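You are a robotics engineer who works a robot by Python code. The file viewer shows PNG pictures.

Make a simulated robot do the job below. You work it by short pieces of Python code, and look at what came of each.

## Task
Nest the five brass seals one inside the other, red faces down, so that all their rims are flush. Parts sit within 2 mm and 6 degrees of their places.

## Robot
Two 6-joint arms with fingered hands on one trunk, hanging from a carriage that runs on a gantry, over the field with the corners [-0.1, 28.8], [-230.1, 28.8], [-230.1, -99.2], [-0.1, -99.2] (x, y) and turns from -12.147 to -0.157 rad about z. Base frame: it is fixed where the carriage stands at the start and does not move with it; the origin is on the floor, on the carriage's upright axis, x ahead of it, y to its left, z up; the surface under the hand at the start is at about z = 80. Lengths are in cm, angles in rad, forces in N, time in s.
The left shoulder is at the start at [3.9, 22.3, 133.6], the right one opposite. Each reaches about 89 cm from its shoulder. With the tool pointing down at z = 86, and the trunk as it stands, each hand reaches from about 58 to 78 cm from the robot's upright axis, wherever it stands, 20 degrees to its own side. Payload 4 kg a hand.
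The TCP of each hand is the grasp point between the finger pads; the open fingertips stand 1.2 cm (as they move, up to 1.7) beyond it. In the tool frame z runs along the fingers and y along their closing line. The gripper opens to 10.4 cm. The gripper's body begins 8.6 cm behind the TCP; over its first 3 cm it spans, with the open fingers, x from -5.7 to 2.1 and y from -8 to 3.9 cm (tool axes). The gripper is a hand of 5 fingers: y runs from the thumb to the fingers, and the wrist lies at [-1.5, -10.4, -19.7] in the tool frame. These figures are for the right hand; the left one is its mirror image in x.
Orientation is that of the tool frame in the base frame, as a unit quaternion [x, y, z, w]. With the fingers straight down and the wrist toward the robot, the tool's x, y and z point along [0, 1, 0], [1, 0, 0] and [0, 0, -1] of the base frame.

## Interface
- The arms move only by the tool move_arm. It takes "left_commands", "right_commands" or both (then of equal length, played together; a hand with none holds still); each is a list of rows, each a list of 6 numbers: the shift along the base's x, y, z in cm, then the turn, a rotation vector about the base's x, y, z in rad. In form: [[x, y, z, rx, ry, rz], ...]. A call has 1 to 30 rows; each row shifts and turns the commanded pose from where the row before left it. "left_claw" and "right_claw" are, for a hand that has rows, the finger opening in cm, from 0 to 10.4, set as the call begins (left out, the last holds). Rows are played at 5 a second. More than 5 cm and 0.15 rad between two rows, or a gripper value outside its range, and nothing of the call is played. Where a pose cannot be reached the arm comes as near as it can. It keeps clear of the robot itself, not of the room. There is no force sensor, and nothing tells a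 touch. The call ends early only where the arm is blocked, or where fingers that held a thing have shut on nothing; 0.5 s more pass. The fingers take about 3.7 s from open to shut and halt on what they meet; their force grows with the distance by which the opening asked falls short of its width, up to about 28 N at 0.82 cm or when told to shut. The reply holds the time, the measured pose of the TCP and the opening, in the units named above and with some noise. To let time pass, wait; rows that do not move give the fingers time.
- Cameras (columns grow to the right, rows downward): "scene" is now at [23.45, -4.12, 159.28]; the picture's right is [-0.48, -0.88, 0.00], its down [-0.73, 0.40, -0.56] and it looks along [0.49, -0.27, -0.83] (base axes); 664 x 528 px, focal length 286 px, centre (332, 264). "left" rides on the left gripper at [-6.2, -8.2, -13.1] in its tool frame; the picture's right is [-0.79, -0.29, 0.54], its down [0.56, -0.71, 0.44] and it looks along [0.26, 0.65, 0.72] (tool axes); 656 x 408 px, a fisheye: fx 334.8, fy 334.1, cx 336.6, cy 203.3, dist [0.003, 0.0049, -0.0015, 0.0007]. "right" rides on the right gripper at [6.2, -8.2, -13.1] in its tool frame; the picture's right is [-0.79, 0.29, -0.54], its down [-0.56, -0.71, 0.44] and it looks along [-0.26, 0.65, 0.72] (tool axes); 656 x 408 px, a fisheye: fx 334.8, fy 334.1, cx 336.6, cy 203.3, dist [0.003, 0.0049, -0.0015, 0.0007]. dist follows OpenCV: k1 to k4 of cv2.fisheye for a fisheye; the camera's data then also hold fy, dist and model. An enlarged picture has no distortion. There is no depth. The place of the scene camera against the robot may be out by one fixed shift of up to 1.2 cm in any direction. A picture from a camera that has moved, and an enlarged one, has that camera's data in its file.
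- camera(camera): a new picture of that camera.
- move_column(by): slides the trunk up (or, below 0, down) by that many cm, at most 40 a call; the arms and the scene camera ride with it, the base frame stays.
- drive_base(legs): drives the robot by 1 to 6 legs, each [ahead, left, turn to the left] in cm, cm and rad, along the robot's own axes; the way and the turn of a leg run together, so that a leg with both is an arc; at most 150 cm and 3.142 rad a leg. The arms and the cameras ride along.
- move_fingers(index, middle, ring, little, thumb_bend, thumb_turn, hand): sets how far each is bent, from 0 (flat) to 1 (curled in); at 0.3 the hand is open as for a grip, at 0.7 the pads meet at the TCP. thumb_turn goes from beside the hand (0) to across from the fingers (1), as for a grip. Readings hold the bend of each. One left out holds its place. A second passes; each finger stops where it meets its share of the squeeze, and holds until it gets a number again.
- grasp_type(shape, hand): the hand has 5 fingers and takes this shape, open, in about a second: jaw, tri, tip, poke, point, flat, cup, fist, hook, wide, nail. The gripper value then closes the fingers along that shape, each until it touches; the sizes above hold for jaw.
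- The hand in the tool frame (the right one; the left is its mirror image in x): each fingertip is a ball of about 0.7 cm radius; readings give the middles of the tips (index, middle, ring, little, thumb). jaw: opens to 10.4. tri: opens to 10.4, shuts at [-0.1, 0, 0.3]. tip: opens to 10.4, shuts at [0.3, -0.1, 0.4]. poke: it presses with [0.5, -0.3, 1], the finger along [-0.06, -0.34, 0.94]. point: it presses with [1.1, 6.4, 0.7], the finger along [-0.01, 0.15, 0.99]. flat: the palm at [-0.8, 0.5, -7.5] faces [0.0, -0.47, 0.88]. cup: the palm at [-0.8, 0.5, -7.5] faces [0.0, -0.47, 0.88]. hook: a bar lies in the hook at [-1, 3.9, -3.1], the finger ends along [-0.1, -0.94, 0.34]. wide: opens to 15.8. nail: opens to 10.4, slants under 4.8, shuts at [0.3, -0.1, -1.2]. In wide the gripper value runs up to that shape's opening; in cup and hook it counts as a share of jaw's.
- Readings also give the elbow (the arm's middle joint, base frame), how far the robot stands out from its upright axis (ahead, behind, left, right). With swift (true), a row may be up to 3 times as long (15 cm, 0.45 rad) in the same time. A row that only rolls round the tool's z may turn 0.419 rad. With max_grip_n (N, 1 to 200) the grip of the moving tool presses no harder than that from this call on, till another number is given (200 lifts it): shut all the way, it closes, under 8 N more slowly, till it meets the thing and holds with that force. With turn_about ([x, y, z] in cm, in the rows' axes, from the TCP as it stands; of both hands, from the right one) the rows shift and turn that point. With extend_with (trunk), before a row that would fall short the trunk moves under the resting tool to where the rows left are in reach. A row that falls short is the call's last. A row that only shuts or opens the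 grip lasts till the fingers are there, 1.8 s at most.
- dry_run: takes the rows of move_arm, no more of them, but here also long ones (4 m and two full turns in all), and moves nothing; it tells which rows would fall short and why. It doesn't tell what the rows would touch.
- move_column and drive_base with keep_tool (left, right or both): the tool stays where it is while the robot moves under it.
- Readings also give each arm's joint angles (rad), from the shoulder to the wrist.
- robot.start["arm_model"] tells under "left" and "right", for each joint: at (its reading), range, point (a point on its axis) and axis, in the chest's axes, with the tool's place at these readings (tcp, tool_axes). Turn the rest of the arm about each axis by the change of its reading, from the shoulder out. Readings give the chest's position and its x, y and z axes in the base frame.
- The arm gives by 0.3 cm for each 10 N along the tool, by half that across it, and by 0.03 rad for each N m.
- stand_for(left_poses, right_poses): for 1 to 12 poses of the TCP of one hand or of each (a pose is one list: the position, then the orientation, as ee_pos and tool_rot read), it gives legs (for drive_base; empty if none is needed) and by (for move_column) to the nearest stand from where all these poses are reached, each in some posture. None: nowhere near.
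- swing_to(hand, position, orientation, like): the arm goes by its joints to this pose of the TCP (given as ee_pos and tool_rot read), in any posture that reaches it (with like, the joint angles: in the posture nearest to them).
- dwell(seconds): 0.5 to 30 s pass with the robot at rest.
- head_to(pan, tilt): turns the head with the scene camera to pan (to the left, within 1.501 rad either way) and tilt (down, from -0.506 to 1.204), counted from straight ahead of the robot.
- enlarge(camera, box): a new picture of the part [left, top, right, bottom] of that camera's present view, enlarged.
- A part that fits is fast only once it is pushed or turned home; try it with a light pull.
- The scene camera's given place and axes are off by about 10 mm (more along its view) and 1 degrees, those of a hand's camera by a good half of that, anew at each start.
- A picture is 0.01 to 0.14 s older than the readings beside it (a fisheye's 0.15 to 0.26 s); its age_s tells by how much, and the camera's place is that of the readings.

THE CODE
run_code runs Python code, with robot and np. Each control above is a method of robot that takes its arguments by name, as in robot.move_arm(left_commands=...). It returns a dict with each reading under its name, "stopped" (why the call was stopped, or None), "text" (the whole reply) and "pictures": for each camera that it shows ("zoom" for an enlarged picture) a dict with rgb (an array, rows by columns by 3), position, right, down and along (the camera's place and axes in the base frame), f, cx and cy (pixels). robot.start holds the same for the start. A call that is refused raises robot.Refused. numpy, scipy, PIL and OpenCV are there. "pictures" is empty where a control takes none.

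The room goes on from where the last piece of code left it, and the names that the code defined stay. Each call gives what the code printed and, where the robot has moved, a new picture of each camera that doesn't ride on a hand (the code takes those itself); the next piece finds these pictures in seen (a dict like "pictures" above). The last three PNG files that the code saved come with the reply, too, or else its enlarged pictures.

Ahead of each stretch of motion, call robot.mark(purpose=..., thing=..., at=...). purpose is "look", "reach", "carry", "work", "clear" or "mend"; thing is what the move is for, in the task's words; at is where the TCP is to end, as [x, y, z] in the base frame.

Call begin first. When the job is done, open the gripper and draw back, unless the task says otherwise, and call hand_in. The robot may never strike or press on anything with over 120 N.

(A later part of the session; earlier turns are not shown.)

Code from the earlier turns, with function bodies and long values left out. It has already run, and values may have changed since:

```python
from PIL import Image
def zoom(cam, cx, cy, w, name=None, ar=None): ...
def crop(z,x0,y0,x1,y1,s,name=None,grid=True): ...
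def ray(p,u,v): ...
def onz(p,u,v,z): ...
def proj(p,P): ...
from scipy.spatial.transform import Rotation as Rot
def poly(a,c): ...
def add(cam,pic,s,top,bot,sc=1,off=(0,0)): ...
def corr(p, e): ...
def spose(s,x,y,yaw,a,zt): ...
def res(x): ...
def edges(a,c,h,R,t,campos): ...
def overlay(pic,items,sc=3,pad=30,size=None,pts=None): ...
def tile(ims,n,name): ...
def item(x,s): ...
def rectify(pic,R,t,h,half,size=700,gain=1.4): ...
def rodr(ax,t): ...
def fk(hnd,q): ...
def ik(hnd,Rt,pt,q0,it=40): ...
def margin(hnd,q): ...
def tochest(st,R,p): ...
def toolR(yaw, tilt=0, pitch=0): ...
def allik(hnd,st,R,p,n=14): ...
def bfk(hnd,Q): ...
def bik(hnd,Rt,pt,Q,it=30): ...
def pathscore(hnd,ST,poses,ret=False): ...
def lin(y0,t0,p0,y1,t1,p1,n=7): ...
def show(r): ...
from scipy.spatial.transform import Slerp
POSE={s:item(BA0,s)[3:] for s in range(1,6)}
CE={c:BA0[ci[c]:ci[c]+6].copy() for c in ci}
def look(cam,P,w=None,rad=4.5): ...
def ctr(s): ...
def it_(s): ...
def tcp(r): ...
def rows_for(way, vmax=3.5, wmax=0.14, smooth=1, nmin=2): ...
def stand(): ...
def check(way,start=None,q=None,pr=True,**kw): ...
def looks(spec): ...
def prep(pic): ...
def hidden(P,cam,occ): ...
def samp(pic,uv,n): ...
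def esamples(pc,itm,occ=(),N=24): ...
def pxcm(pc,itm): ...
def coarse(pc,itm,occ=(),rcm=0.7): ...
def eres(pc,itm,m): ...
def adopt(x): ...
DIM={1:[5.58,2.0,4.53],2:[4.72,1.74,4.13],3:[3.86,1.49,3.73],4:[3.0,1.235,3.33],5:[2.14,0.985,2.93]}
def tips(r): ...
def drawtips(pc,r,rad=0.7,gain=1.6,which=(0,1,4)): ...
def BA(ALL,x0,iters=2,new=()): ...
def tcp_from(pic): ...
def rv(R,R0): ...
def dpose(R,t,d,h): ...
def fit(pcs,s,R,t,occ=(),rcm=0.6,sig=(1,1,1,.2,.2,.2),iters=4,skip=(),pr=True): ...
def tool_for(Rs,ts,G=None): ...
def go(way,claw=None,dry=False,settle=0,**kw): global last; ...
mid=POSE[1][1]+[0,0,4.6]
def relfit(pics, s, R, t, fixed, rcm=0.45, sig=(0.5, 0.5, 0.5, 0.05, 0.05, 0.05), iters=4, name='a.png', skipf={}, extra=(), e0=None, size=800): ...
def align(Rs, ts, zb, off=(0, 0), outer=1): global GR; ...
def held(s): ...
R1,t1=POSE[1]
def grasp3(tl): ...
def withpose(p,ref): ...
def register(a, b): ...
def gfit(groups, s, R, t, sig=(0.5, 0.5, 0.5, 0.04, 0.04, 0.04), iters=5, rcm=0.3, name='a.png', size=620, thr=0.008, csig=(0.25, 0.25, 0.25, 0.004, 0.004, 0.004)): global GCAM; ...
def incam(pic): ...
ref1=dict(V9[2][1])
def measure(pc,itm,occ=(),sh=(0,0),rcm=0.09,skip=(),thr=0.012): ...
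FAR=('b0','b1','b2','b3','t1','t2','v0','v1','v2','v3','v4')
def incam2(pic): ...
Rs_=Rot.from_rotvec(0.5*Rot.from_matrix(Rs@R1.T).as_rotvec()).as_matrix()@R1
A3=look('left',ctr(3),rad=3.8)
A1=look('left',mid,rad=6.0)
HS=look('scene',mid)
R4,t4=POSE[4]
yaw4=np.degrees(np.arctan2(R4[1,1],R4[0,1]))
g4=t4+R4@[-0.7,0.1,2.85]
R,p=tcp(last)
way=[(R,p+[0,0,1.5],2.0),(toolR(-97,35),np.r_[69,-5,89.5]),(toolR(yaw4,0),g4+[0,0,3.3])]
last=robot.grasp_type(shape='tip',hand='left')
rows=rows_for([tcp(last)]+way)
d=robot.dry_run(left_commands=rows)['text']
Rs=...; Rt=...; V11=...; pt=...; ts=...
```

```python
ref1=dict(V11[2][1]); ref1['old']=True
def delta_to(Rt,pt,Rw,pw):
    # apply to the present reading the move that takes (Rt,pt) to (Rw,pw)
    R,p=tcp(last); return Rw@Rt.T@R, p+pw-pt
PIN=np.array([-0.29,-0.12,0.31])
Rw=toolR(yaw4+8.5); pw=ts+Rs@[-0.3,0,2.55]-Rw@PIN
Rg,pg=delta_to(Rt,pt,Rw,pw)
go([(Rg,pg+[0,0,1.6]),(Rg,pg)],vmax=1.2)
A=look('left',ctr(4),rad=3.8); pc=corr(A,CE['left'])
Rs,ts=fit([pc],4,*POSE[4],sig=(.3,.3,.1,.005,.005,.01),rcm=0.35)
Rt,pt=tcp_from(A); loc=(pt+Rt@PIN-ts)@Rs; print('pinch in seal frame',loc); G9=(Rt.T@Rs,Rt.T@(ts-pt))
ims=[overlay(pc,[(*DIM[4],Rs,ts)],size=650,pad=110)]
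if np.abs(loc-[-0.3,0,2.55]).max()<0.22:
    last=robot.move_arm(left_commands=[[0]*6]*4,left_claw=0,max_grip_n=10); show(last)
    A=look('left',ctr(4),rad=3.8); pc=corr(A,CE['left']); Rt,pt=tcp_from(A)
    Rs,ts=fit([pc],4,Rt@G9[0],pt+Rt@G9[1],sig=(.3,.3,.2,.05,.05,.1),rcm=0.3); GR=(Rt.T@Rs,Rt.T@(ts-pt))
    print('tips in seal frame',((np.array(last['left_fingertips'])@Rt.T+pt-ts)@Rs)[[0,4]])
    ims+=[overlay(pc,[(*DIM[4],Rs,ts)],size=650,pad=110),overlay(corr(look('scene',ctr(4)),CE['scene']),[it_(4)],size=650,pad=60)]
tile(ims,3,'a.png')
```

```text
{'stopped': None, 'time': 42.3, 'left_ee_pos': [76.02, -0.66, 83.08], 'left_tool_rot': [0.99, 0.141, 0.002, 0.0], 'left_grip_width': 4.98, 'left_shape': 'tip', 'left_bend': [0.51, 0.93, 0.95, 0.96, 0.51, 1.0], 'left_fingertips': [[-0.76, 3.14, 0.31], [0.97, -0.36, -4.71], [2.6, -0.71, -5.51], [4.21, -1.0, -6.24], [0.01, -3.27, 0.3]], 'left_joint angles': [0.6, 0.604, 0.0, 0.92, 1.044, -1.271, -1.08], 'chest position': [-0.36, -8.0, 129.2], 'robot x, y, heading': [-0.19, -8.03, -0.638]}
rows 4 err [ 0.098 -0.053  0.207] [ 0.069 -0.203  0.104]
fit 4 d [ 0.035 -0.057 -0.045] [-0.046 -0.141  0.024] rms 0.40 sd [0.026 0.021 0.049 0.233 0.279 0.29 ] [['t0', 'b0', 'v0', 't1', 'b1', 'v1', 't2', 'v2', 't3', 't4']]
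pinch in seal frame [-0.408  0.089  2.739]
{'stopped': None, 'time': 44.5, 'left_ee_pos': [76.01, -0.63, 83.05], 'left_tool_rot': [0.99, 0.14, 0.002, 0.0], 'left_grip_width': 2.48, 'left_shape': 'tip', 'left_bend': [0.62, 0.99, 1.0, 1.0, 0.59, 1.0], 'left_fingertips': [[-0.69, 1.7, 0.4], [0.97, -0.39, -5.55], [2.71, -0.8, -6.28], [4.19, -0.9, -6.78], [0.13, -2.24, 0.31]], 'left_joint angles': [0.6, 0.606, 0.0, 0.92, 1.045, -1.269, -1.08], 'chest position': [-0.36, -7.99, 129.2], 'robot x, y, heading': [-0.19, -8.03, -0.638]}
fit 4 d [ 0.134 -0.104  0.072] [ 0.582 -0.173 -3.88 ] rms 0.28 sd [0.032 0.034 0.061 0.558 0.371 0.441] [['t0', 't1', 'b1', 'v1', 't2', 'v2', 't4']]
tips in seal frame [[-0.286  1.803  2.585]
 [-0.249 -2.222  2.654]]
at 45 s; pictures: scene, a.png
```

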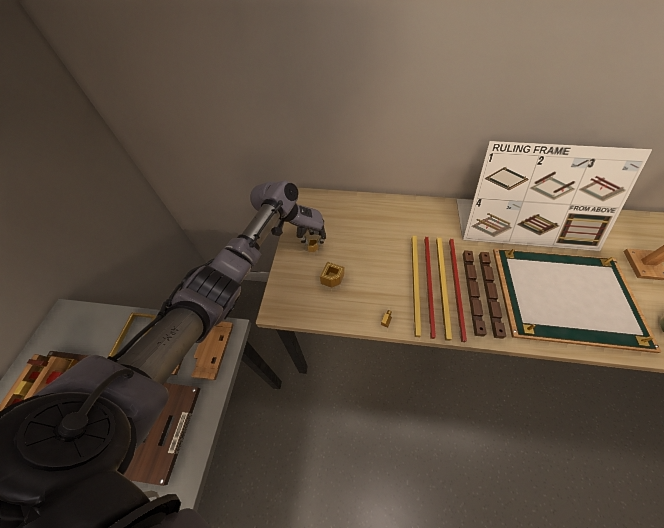

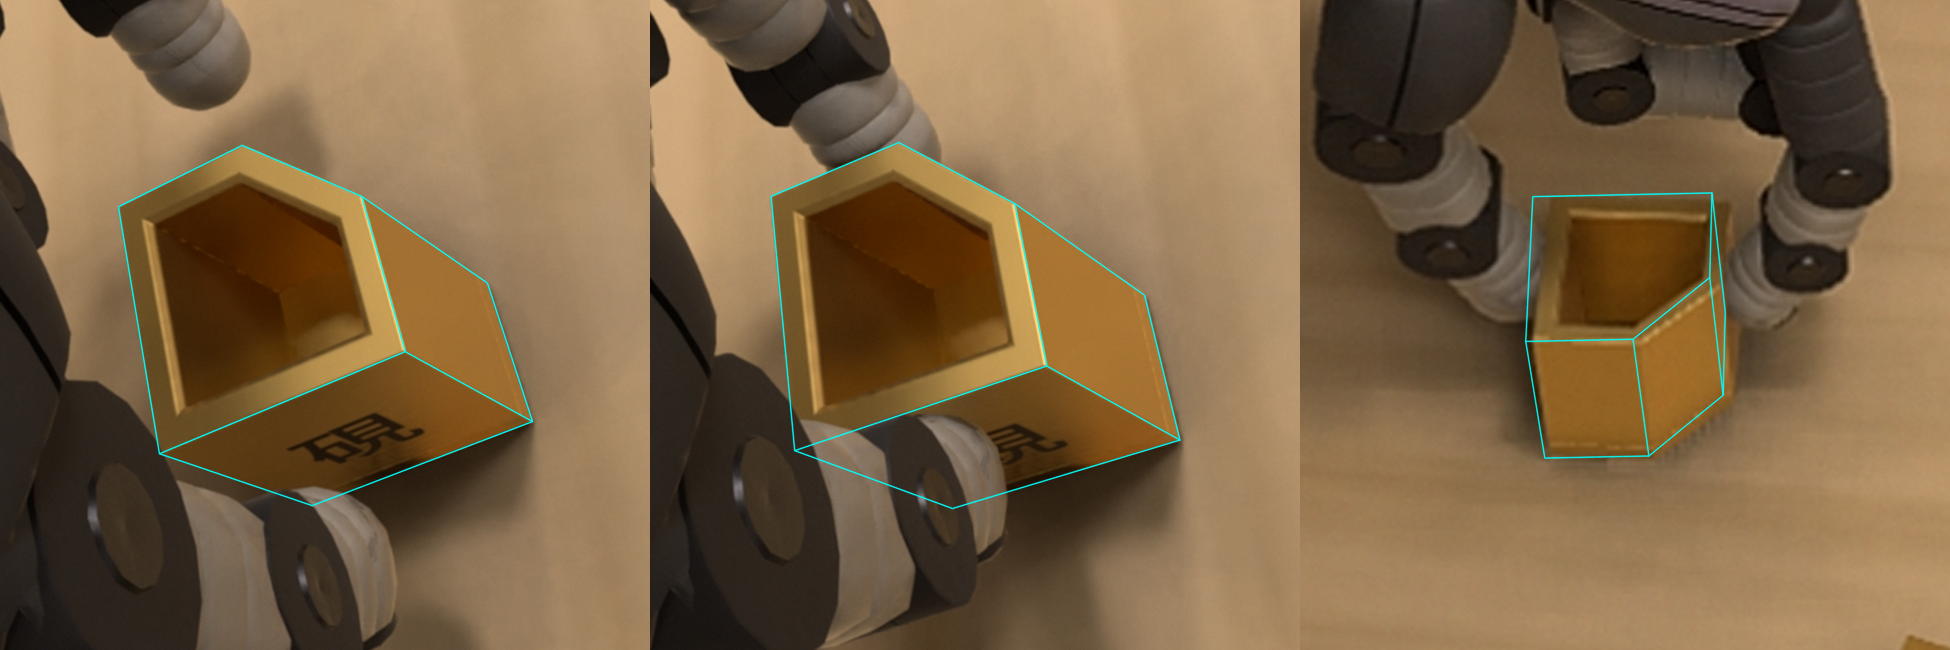

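```python
Rh,ph=tool_for(R1,t1+[0,0,4.54+0.9]); print(ph,rv(Rh,toolR(-92.5)))
R,p=tcp(last)
way=[(R,p+[0,0,1.8],1.5),(toolR(-78),p+[-2,-1.4,5.2],2.8),(toolR(-89),ph+[2.2,1.5,0.9],3),(Rh,ph,2.0)]
check(way,pr=False)
d=robot.dry_run(left_commands=rows_for([tcp(last)]+way))['text']; print(d)
if 'every row is in reach' in d:
    robot.mark(purpose='carry',thing='fourth brass seal, into the third',at=[float(ph[0]),float(ph[1]),85.8])
    go(way,settle=3); held(4)
    A3=look('left',ctr(4),rad=3.6); A1=look('left',ctr(1),rad=5.0); HS=look('scene',mid)
    Rs,ts=gfit([('left',[(A3,4,(),0.15),(A1,1,(),0.25)]),('scene',[(ref1,1,(),0.15),(HS,4,(),0.25)])],4,*incam(A3),size=750)
```

```text
[65.103 -8.41  88.41 ] [-0.254  0.175 -0.087]
every row is in reach
left fingertips at the last pose, as now bent (base frame): [[64.4, -10.0, 87.9], [66.2, -8.0, 93.9], [67.9, -7.8, 94.5], [69.4, -7.6, 95.0], [65.4, -6.2, 87.9]]
{'stopped': None, 'time': 46.8, 'left_ee_pos': [65.19, -8.2, 88.26], 'left_tool_rot': [1.0, -0.022, -0.004, 0.002], 'left_grip_width': 2.49, 'left_shape': 'tip', 'left_bend': [0.62, 1.0, 1.0, 1.0, 0.59, 1.0], 'left_fingertips': [[-0.69, 1.7, 0.4], [1.04, -0.33, -5.9], [2.71, -0.43, -6.57], [4.42, -0.68, -6.98], [0.01, -2.19, 0.36]], 'left_joint angles': [0.368, 0.565, 0.0, 1.532, 1.093, -1.527, -0.913], 'chest position': [-0.37, -7.99, 129.2], 'robot x, y, heading': [-0.19, -8.03, -0.638]}
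rows 11 err [ 0.087  0.21  -0.15 ] [0.035 0.289 0.066]
rms 0.71 sd [0.02  0.015 0.04  0.323 0.34  0.349]
cams [[-0.078 -0.021  0.102 -0.001 -0.    -0.001]
 [-0.027 -0.079  0.156  0.    -0.001  0.   ]]
0 4 {'t0': 0.3, 'b0': 0.3, 't1': 0.2, 'b1': 0.1, 'v1': 0.3, 't2': 1.3, 'v2': 0.4, 't4': 0.1}
0 1 {'t0': 2.0, 'b0': 0.1, 'v0': 0.2, 't1': 0.1, 'b1': 0.5, 'v1': 0.8, 't2': 0.4, 'v2': 0.4, 't3': 0.8}
1 1 {'t0': 1.9, 't1': 0.5, 'b1': 0.6, 'v1': 0.6, 't2': 1.1, 'b2': 0.1, 'v2': 2.0, 't3': 0.3, 'b3': 0.1, 'v3': 0.5, 't4': 0.1, 'v4': 1.0}
1 4 {'t0': 2.9, 't1': 1.4, 'b1': 0.4, 'v1': 0.4, 't2': 1.6, 'b2': 0.4, 'v2': 0.9, 'b3': 0.4, 'v3': 2.1, 't4': 0.3, 'v4': 0.5}
bottom centre rel. to outer seal [ 0.002 -0.105  5.274] rot [0.447 0.203 2.216]
at 47 s; pictures: scene, a.png
```

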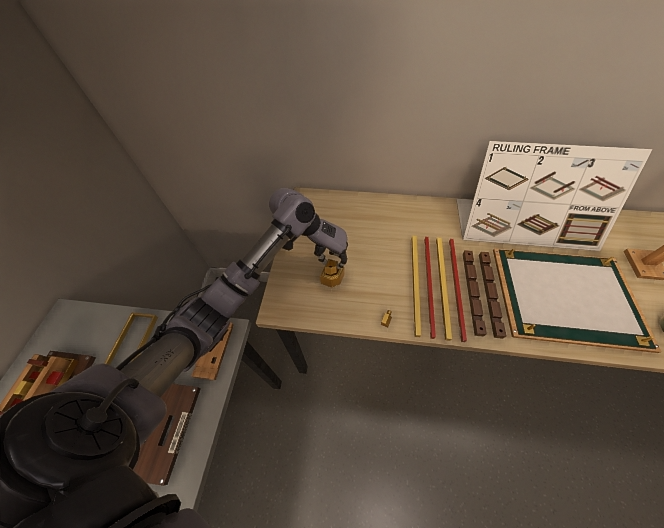

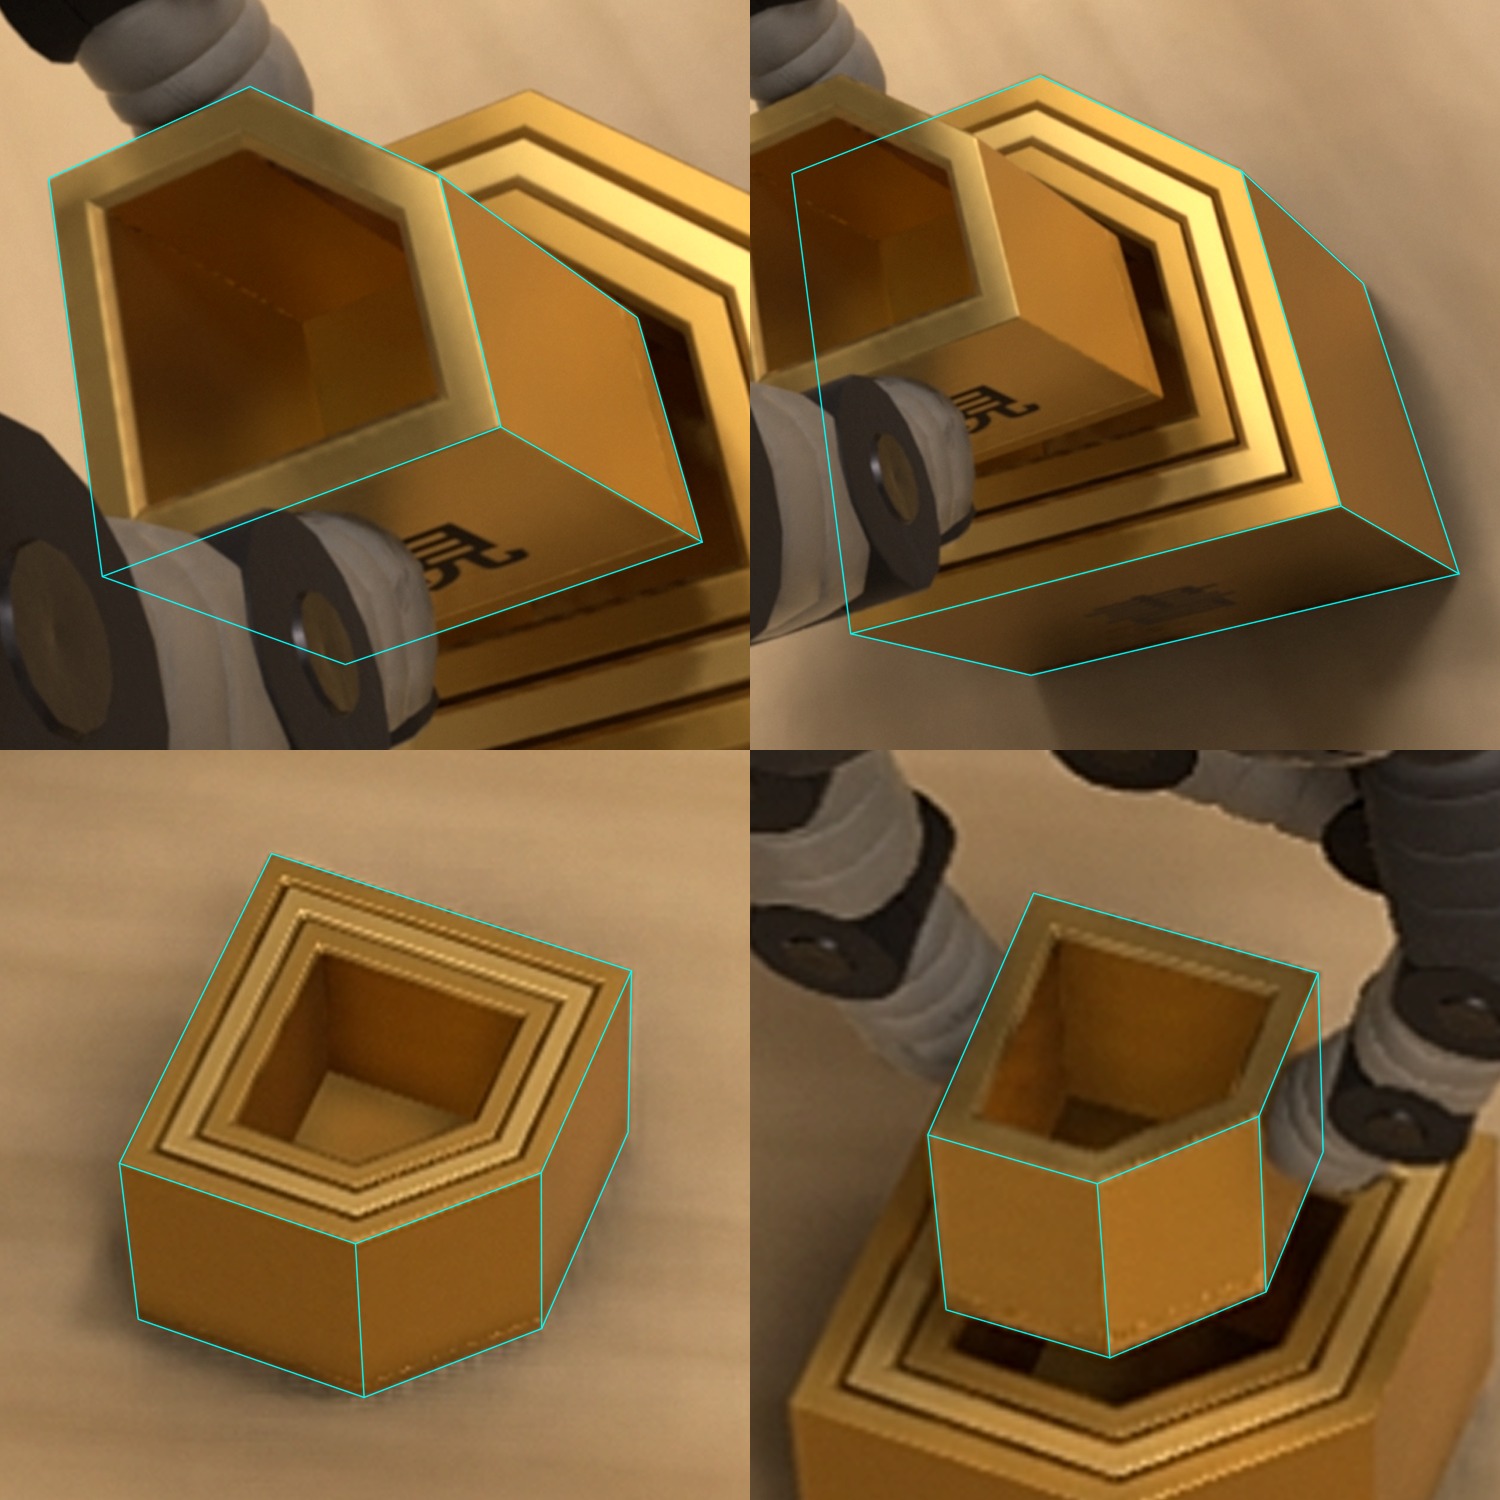

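```python
NB=[a+str(b) for a in 'bv' for b in range(5)]
def inner(k,pcs,occ):
    Rn,tn=fit(pcs,k,R1,t1+[0,0,DIM[1][2]-DIM[k][2]+0.002],occ=occ,rcm=0,sig=(.1,.1,.001,.0001,.0001,.02),skip=NB); o=R1.T@(tn-t1); print('seal',k,'offset',o,rv(Rn,R1)); return o[:2]
o3=inner(3,[GCAM[1]],[(*DIM[4],Rs,ts)]); o3b=inner(3,[GCAM[2]],[])
Image.fromarray(rectify(GCAM[1],R1,t1,4.54,3.0,901)).save('b.png')
off=np.clip((o3+o3b)/2,-0.06,0.06)
Rt,pt=tcp_from(GCAM[0]); GC=(Rt.T@Rs,Rt.T@(ts-pt))
go([align(Rs,ts,4.54+0.25,off=off)],settle=2); held(4)
A3=look('left',ctr(4),rad=3.6); A1=look('left',ctr(1),rad=5.0); HS=look('scene',mid)
Rs,ts=gfit([('left',[(A3,4,(),0),(A1,1,(),0.25)]),('scene',[(ref1,1,(),0.15),(HS,4,(),0.2)])],4,*incam2(A3),size=750)
```

```text
fit 3 d [-0.042 -0.004  0.   ] [-0.     0.    -0.363] rms 0.18 sd [0.012 0.012 0.001 0.006 0.006 0.375] [['t0', 't1', 't2']]
seal 3 offset [0.039 0.015 0.812] [-0.     0.    -0.363]
fit 3 d [0.061 0.05  0.   ] [-0.    0.   -0.29] rms 0.26 sd [0.02  0.018 0.001 0.006 0.006 0.445] [['t0', 't4']]
seal 3 offset [-0.047 -0.064  0.812] [-0.    0.   -0.29]
{'stopped': None, 'time': 47.8, 'left_ee_pos': [65.26, -8.48, 87.78], 'left_tool_rot': [0.999, -0.042, -0.004, -0.003], 'left_grip_width': 2.49, 'left_shape': 'tip', 'left_bend': [0.62, 1.0, 1.0, 1.0, 0.59, 1.0], 'left_fingertips': [[-0.69, 1.7, 0.4], [1.04, -0.33, -5.9], [2.71, -0.43, -6.57], [4.42, -0.68, -6.98], [0.01, -2.19, 0.36]], 'left_joint angles': [0.386, 0.548, 0.0, 1.504, 1.084, -1.553, -0.958], 'chest position': [-0.38, -7.99, 129.2], 'robot x, y, heading': [-0.19, -8.03, -0.638]}
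rows 4 err [ 0.084 -0.15   0.005] [ 0.077 -0.099 -0.081]
rms 0.85 sd [0.02  0.014 0.037 0.318 0.356 0.337]
cams [[-0.018 -0.057  0.079 -0.    -0.001 -0.001]
 [ 0.003 -0.129  0.066 -0.    -0.001 -0.001]]
0 4 {'t0': 0.7, 'b0': 0.1, 't1': 0.1, 'b1': 0.3, 'v1': 0.3, 't2': 2.2, 'v2': 1.8, 't4': 0.1}
0 1 {'t0': 2.1, 'b0': 0.2, 'v0': 0.3, 't1': 0.7, 'b1': 0.4, 'v1': 0.7, 't2': 0.5, 'v2': 0.4, 't3': 0.3}
1 1 {'t0': 2.1, 't1': 0.1, 'b1': 0.5, 'v1': 0.6, 't2': 0.9, 'b2': 0.5, 'v2': 1.9, 't3': 0.1, 'b3': 0.4, 'v3': 0.1, 't4': 0.2, 'v4': 0.5}
1 4 {'t0': 4.6, 't1': 2.2, 'b1': 0.0, 'v1': 0.5, 't2': 1.4, 'b2': 0.3, 'v2': 0.1, 'b3': 0.1, 'v3': 1.2, 't4': 0.3, 'v4': 0.6}
bottom centre rel. to outer seal [0.061 0.022 4.824] rot [ 0.158 -0.009 -0.014]
at 48 s; pictures: scene, b.png, a.png
```

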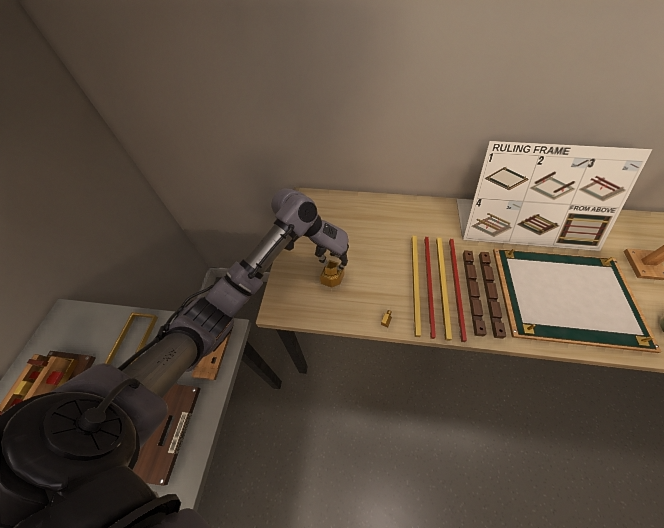

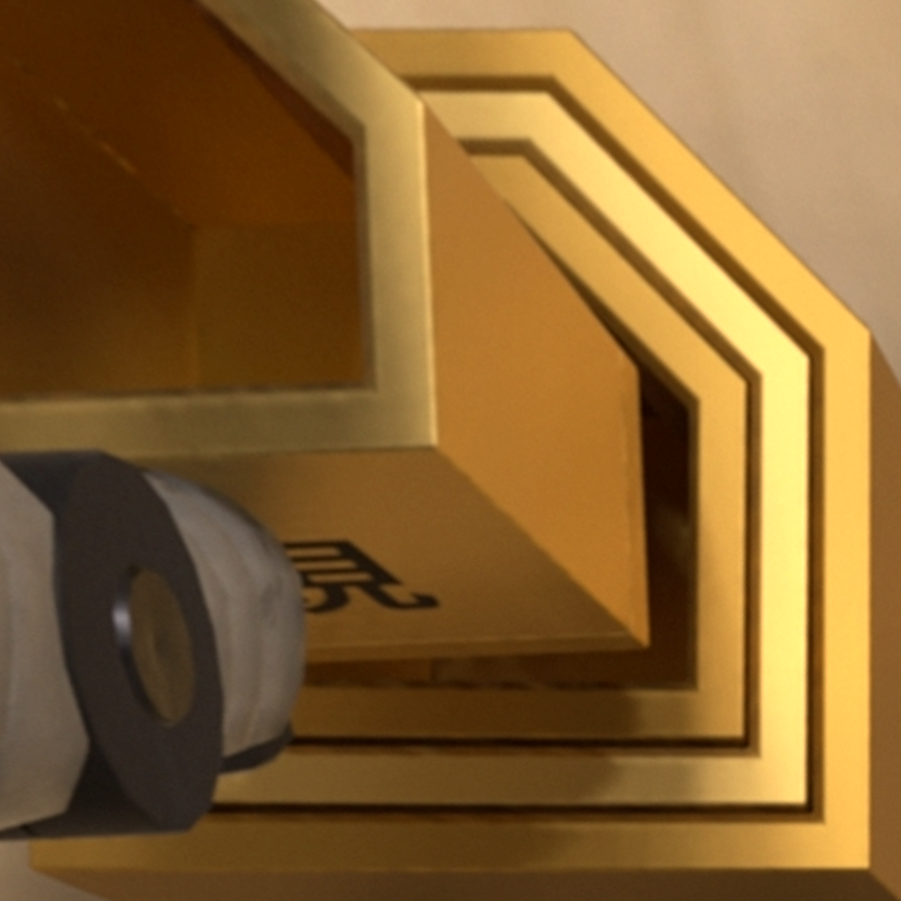

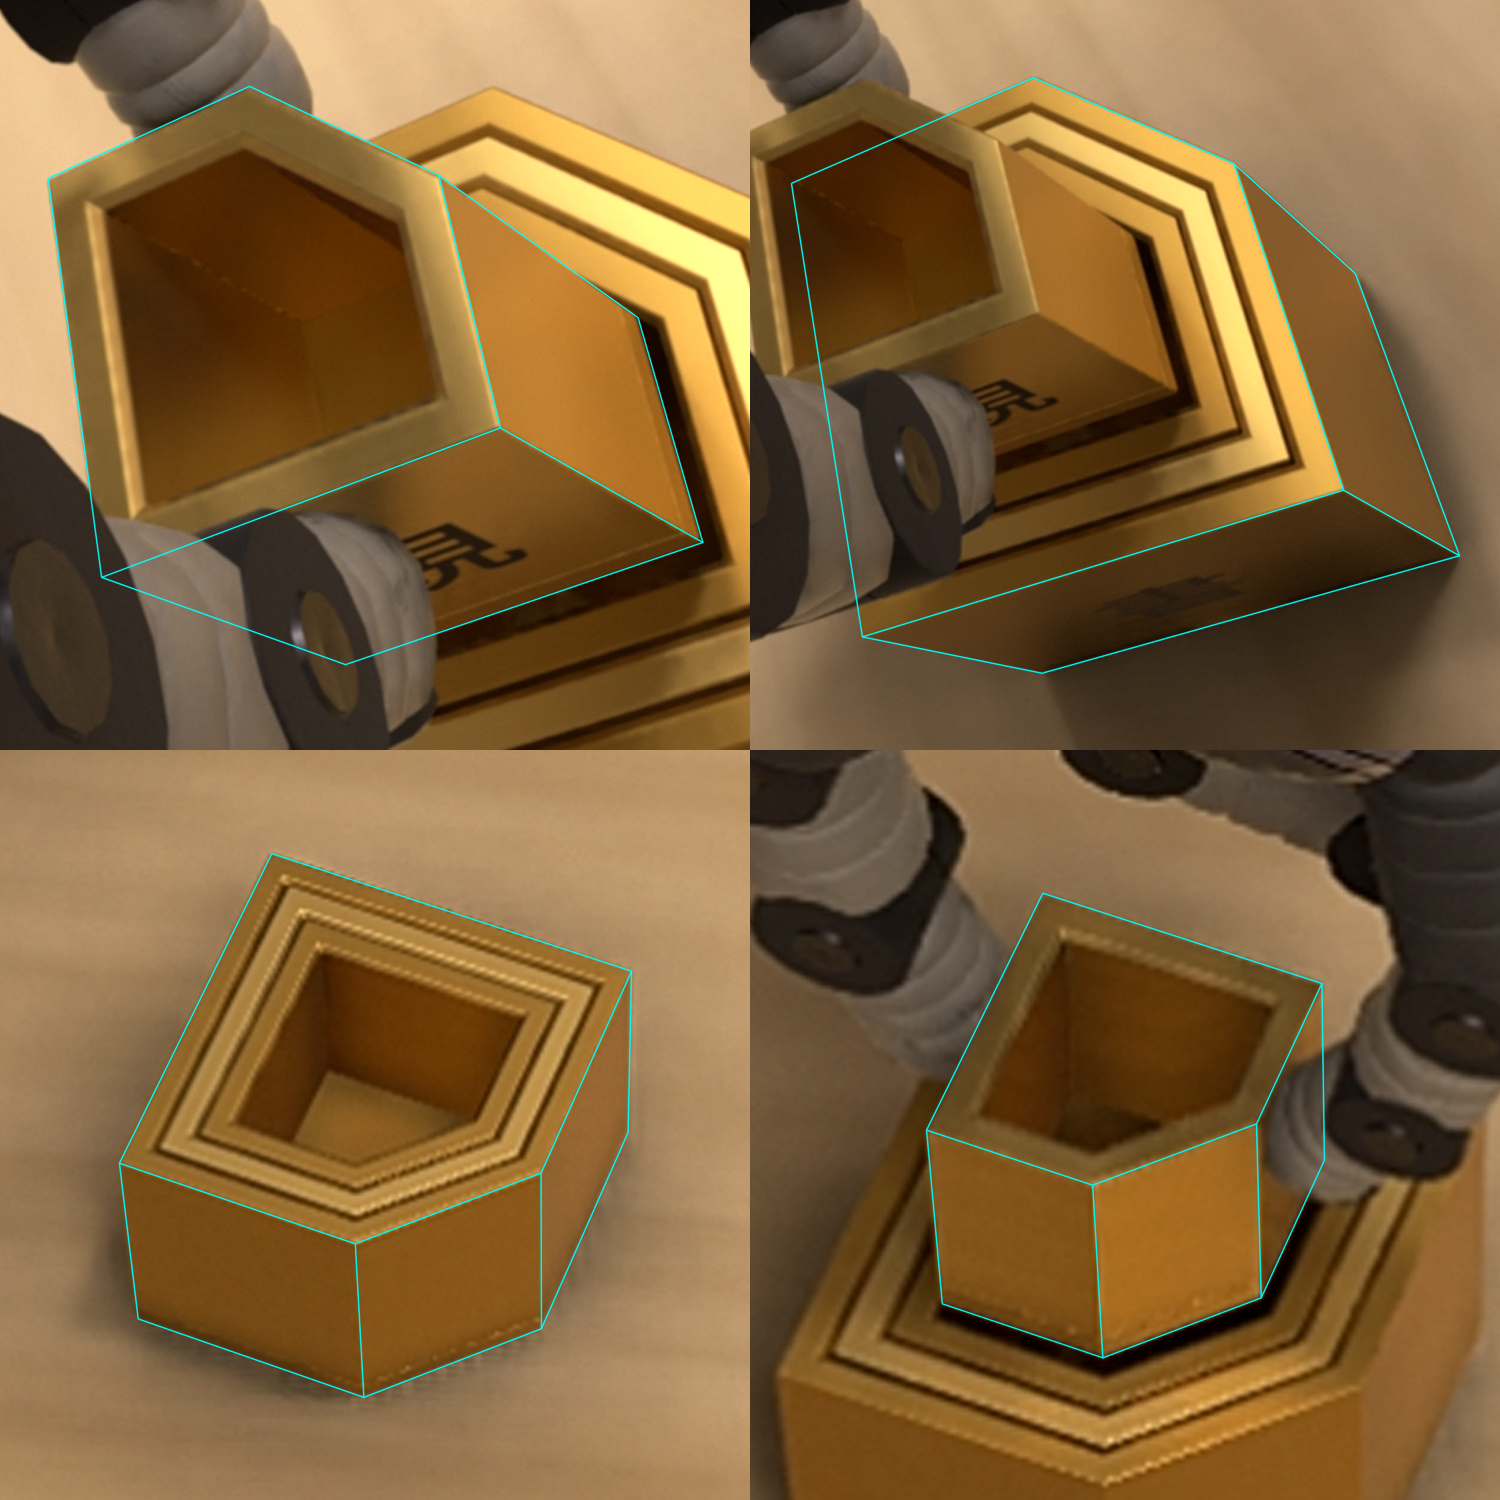

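```python
Rt,pt=tcp_from(GCAM[0]); GC=(Rt.T@Rs,Rt.T@(ts-pt)); align(Rs,ts,3)
R,p=tcp(last)
go([(R,p+[0.02,0,-0.7],0.4),(R,p+[0.02,0,-1.9],0.6)]); held(4)
A3=look('left',ctr(4),rad=3.6); A1=look('left',ctr(1),rad=5.0); HS=look('scene',mid)
Rs,ts=gfit([('left',[(A3,4,(),0),(A1,1,(),0.25)]),('scene',[(ref1,1,(),0.15),(HS,4,(),0.15)])],4,*incam2(A3),size=600)
```

```text
{'stopped': None, 'time': 49.1, 'left_ee_pos': [65.14, -8.5, 85.8], 'left_tool_rot': [0.999, -0.042, -0.004, -0.003], 'left_grip_width': 2.52, 'left_shape': 'tip', 'left_bend': [0.62, 1.0, 1.0, 1.0, 0.59, 1.0], 'left_fingertips': [[-0.69, 1.7, 0.4], [1.04, -0.33, -5.9], [2.71, -0.43, -6.57], [4.42, -0.68, -6.98], [0.01, -2.19, 0.36]], 'left_joint angles': [0.384, 0.527, 0.0, 1.454, 1.065, -1.525, -1.002], 'chest position': [-0.37, -7.99, 129.2], 'robot x, y, heading': [-0.19, -8.03, -0.638]}
rows 5 err [-0.14 -0.02 -0.08] [0. 0. 0.]
rms 0.68 sd [0.022 0.023 0.033 0.649 0.58  0.408]
cams [[-0.077 -0.052  0.121 -0.001  0.001 -0.003]
 [-0.043 -0.114  0.091 -0.    -0.001 -0.   ]]
0 4 {'t0': 0.2, 't1': 0.3, 'v1': 0.3, 't2': 0.1, 'v2': 0.2, 't4': 0.1}
0 1 {'t0': 2.2, 'b0': 0.0, 'v0': 0.3, 't1': 0.2, 'b1': 0.3, 'v1': 0.9, 't2': 1.1, 'v2': 0.2, 't3': 0.1, 't4': 0.4}
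1 1 {'t0': 1.9, 't1': 0.4, 'b1': 0.6, 'v1': 0.6, 't2': 0.5, 'b2': 0.5, 'v2': 1.9, 't3': 0.4, 'b3': 0.1, 'v3': 0.1, 't4': 0.1, 'v4': 1.1}
1 4 {'t0': 0.1, 't1': 0.4, 'v1': 0.4, 't2': 1.7, 'v2': 0.2, 't3': 3.7, 'v3': 0.4, 't4': 0.6, 'v4': 1.1}
bottom centre rel. to outer seal [-0.062  0.079  2.915] rot [ 1.324 -0.132 -0.425]
at 49 s; pictures: scene, a.png
```

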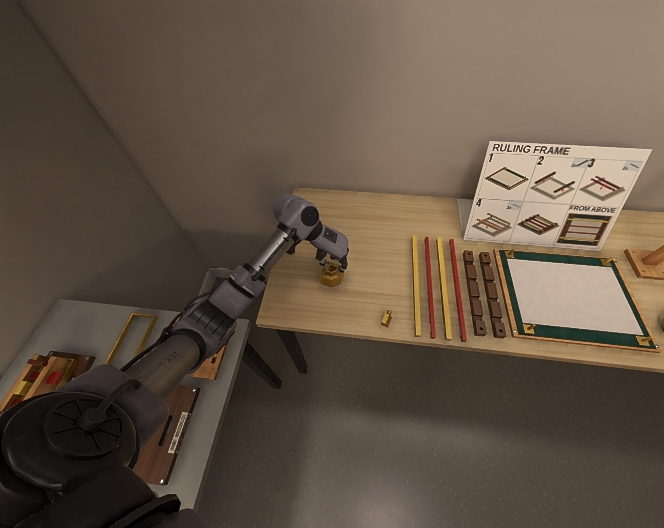

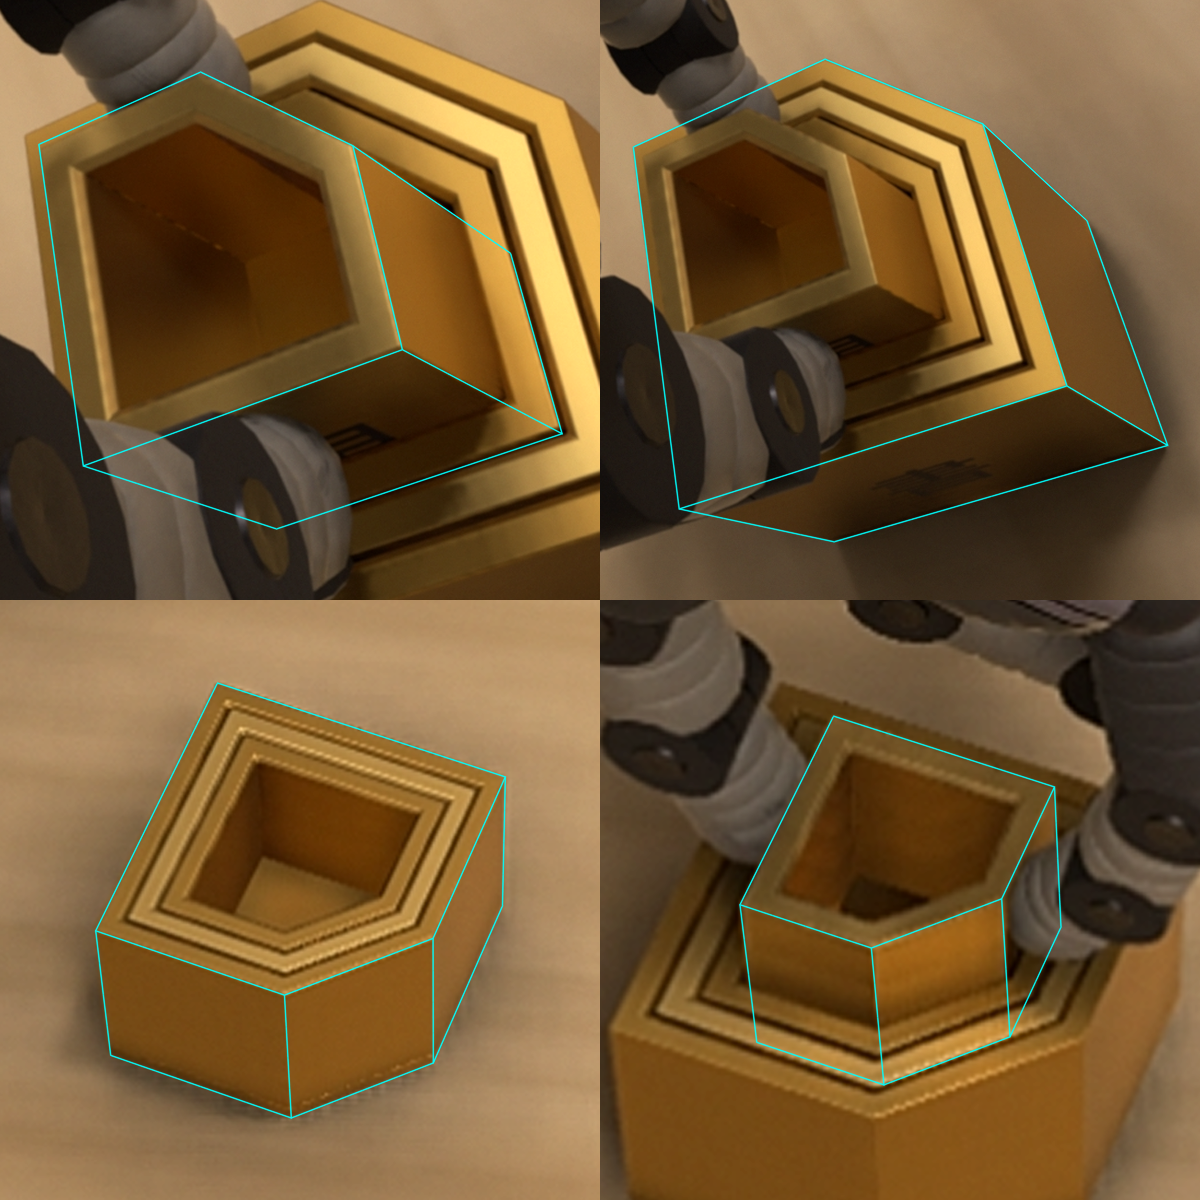

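```python
R,p=tcp(last)
robot.mark(purpose='clear',thing='fourth brass seal',at=p.tolist())
last=robot.move_arm(left_commands=[[0]*6]*3,left_claw=4.2); show(last)
A1=look('left',ctr(1),rad=5.0); HS=look('scene',mid)
Rs,ts=gfit([('left',[(A1,4,NB,0),(A1,1,(),0.25)]),('scene',[(HS,1,(),0.15)])],4,R1,t1+[0,0,1.215],size=600,name=None)
V12=looks([('left',(5,)),('scene',(5,))])
tile([rectify(GCAM[1],R1,t1,4.54,3.0,700),overlay(GCAM[2],[it_(1)],size=700)]+[overlay(corr(p,CE[c]),[it_(s)],size=700,pad=90 if c=='left' else 50) for c,p,s in V12],2,'a.png')
```

```text
{'stopped': None, 'time': 50.9, 'left_ee_pos': [65.14, -8.49, 85.79], 'left_tool_rot': [0.999, -0.042, -0.004, -0.003], 'left_grip_width': 4.26, 'left_shape': 'tip', 'left_bend': [0.54, 0.93, 0.95, 0.96, 0.54, 1.0], 'left_fingertips': [[-0.86, 2.7, 0.4], [0.97, -0.43, -4.69], [2.56, -0.7, -5.49], [4.22, -0.96, -6.2], [0.06, -2.9, 0.3]], 'left_joint angles': [0.384, 0.527, 0.0, 1.456, 1.065, -1.525, -1.002], 'chest position': [-0.36, -8.0, 129.2], 'robot x, y, heading': [-0.19, -8.04, -0.638]}
rms 0.76 sd [0.065 0.091 0.121 1.17  1.24  0.553]
cams [[-0.039 -0.048  0.175 -0.    -0.    -0.004]
 [ 0.008 -0.083  0.096  0.    -0.001 -0.001]]
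0 4 {'t0': 0.2, 't1': 0.2, 't2': 1.1, 't3': 0.8, 't4': 0.5}
0 1 {'t0': 0.6, 'b0': 0.1, 't1': 0.3, 'b1': 0.1, 'v1': 0.9, 't2': 1.1, 'v2': 0.3, 't3': 0.4, 't4': 0.2}
1 1 {'t0': 4.6, 't1': 0.0, 'b1': 0.5, 'v1': 0.6, 't2': 0.9, 'b2': 0.6, 'v2': 0.9, 't3': 0.4, 'b3': 0.9, 'v3': 1.8, 't4': 0.0}
bottom centre rel. to outer seal [-0.019 -0.345  1.62 ] rot [-2.41   2.821  1.055]
at 51 s; pictures: scene, a.png
```

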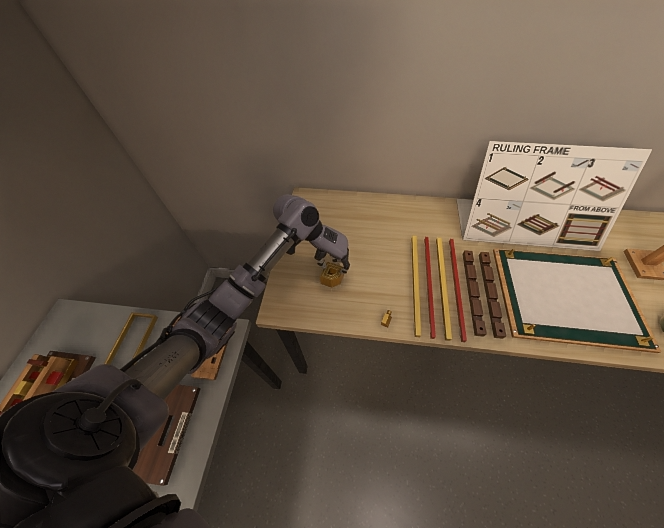

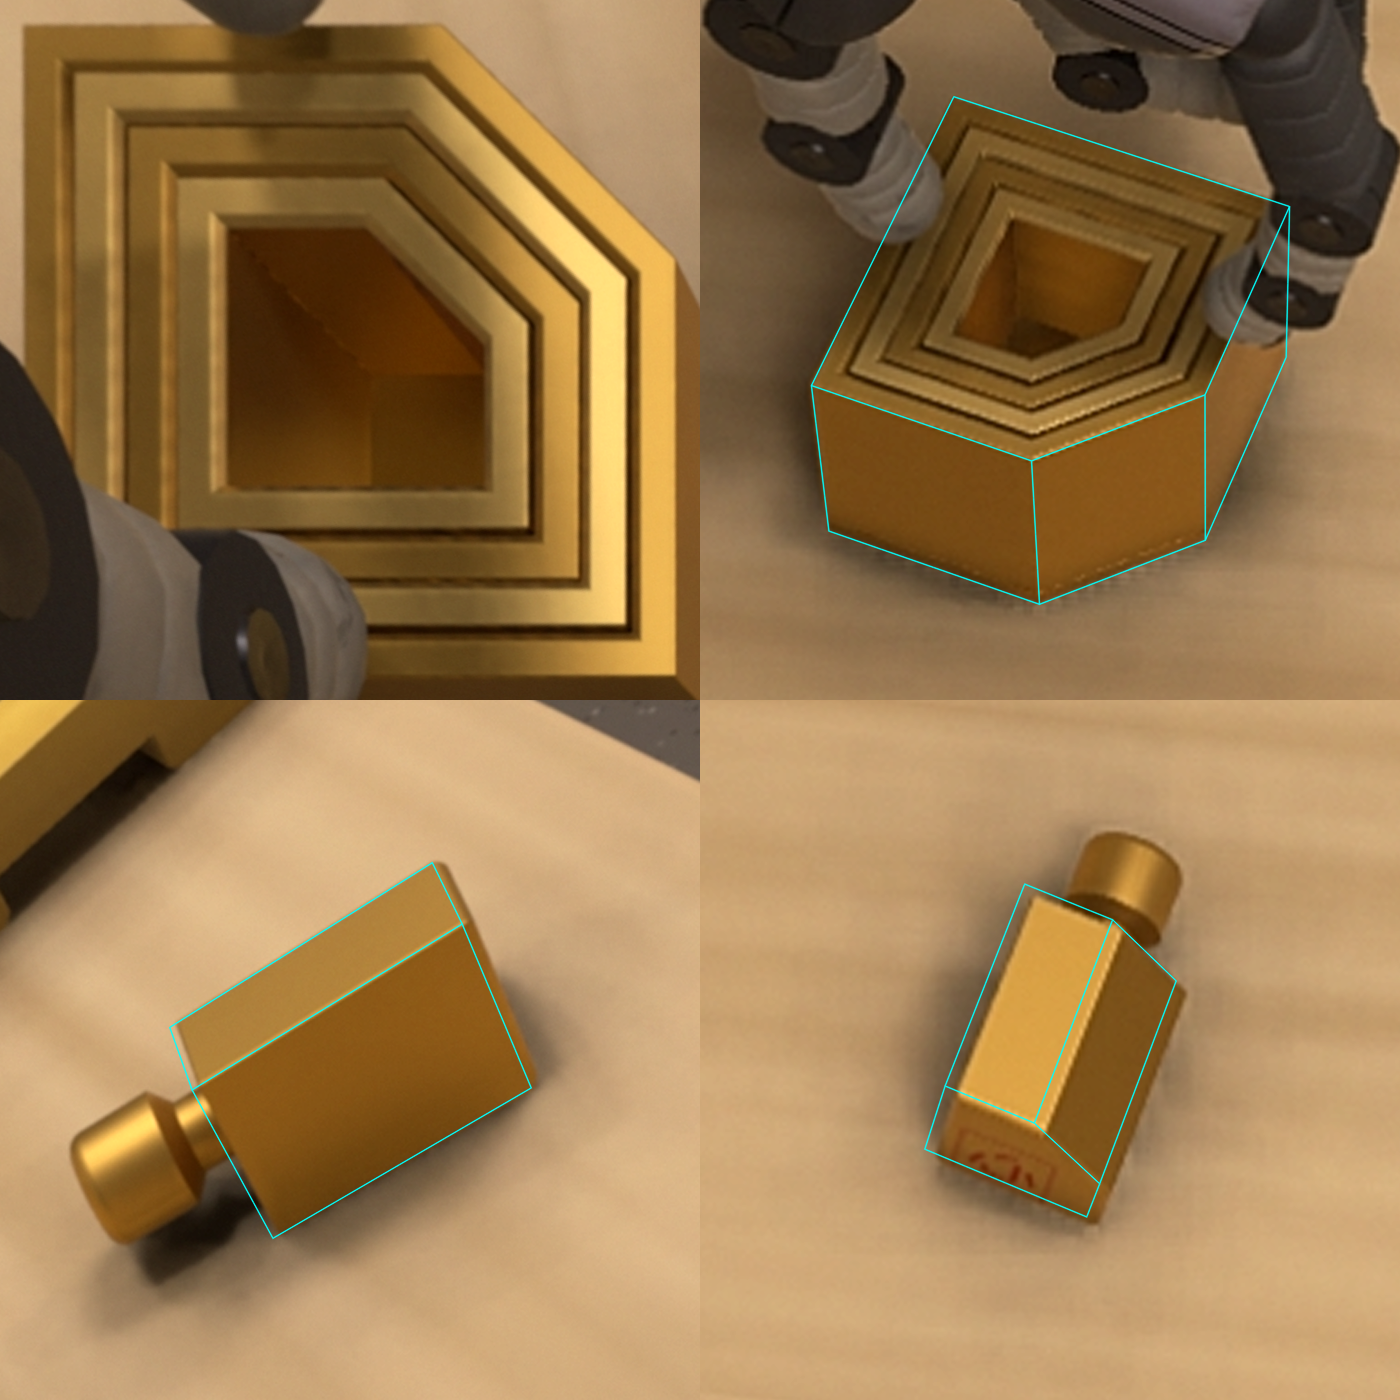

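```python
ref1=dict(HS); ref1['old']=True; OFF4=np.array([0.03,-0.025])
POSE[4]=(R1,t1+R1@[0.03,-0.025,1.21])
R5,t5=POSE[5]; yaw5=np.degrees(np.arctan2(R5[1,1],R5[0,1]))
PIN=np.array([-0.3,-0.2,0.36]); LOC5=np.array([0.87-1.07,0,2.25])
Rw=toolR(yaw5,-32)@Rot.from_euler('z',-12.5,degrees=True).as_matrix(); g5=t5+R5@LOC5-Rw@PIN; print(yaw5,g5)
for nm,c in dict(littlePIP=(5.0,1.2,-4.6),littleDIP=(4.6,-0.8,-4.8),ringPIP=(3.1,2.2,-3.4),ringDIP=(2.8,-0.3,-3.6)).items(): print(nm,g5+Rw@c)
R,p=tcp(last)
way=[(R,p+[-0.3,-0.5,1.3],2.0),(Slerp([0,1],Rot.from_matrix([R,Rw]))(0.7).as_matrix(),np.r_[56,-21.5,86.8]),(Rw,g5+[0,0,2.8],2.2)]
check(way+[(Rw,g5)])
d=robot.dry_run(left_commands=rows_for([tcp(last)]+way+[(Rw,g5)]))['text']; print(d)
if 'every row is in reach' in d:
    robot.mark(purpose='reach',thing='smallest brass seal (lying)',at=g5.tolist())
    go(way,settle=2)
    V13=looks([('left',(5,)),('scene',(5,1))]); A=V13[0][1]; pc=corr(A,CE['left'])
    Rs,ts=fit([pc],5,*POSE[5],sig=(.3,.3,.1,.005,.005,.01),rcm=0.35)
    Rt,pt=tcp_from(A); print(pt,'pinch in seal frame',(pt+Rt@PIN-ts)@Rs)
    tile([overlay(pc,[(*DIM[5],Rs,ts)],size=650,pad=150)]+[overlay(corr(p,CE[c]),[it_(s)],size=650,pad=90,pts=tips(last)) for c,p,s in V13[1:]],3,'a.png')
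```

```text
-107.91861632414623 [ 53.763 -25.316  80.995]
littlePIP [ 60.203 -27.492  82.171]
littleDIP [ 60.213 -25.534  82.777]
ringPIP [ 57.849 -28.189  82.022]
ringDIP [ 58.008 -25.743  82.633]
[[ 64.91  -8.88  86.8    0.39   0.53   1.48   1.06  -1.55  -0.98   0.  ]
 [ 63.29 -11.18  87.04   0.42   0.46   1.48   1.01  -1.62  -0.92   0.  ]
 [ 61.42 -13.82  86.98   0.46   0.38   1.45   0.96  -1.69  -0.87   0.  ]
 [ 59.56 -16.47  86.92   0.5    0.3    1.41   0.91  -1.75  -0.82   0.  ]
 [ 57.69 -19.11  86.86   0.54   0.23   1.36   0.87  -1.8   -0.78   0.  ]
 [ 55.92 -21.64  86.69   0.58   0.17   1.29   0.84  -1.83  -0.74   0.  ]
 [ 55.07 -23.09  85.55   0.62   0.13   1.18   0.82  -1.82  -0.75   0.  ]
 [ 54.22 -24.54  84.41   0.67   0.1    1.05   0.8   -1.8   -0.76   0.  ]
 [ 53.76 -25.32  82.29   0.72   0.08   0.89   0.78  -1.74  -0.81   0.  ]
 [ 53.76 -25.32  80.99   0.73   0.08   0.82   0.77  -1.7   -0.85   0.  ]]
every row is in reach
left fingertips at the last pose, as now bent (base frame): [[52.6, -27.9, 80.9], [57.1, -25.7, 84.6], [58.9, -25.6, 84.5], [60.6, -25.5, 84.3], [54.0, -22.4, 81.2]]
{'stopped': None, 'time': 53.3, 'left_ee_pos': [53.6, -25.32, 83.93], 'left_tool_rot': [0.96, -0.046, -0.266, -0.07], 'left_grip_width': 4.27, 'left_shape': 'tip', 'left_bend': [0.54, 0.93, 0.95, 0.96, 0.54, 1.0], 'left_fingertips': [[-0.86, 2.7, 0.4], [0.97, -0.43, -4.69], [2.56, -0.7, -5.49], [4.22, -0.96, -6.2], [0.06, -2.9, 0.3]], 'left_joint angles': [0.691, 0.082, 0.0, 0.995, 0.799, -1.794, -0.759], 'chest position': [-0.35, -7.99, 129.2], 'robot x, y, heading': [-0.19, -8.03, -0.638]}
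rows 11 err [-0.163 -0.004  0.135] [-0.27   0.024  0.008]
fit 5 d [ 0.146 -0.116  0.014] [-0.053  0.017 -0.179] rms 0.28 sd [0.031 0.027 0.09  0.27  0.277 0.34 ] [['b0', 'v0', 'b1', 'v1', 'b2', 'v2', 'v3']]
[ 53.722 -25.392  84.028] pinch in seal frame [2.818 0.02  2.061]
at 53 s; pictures: scene, a.png
```

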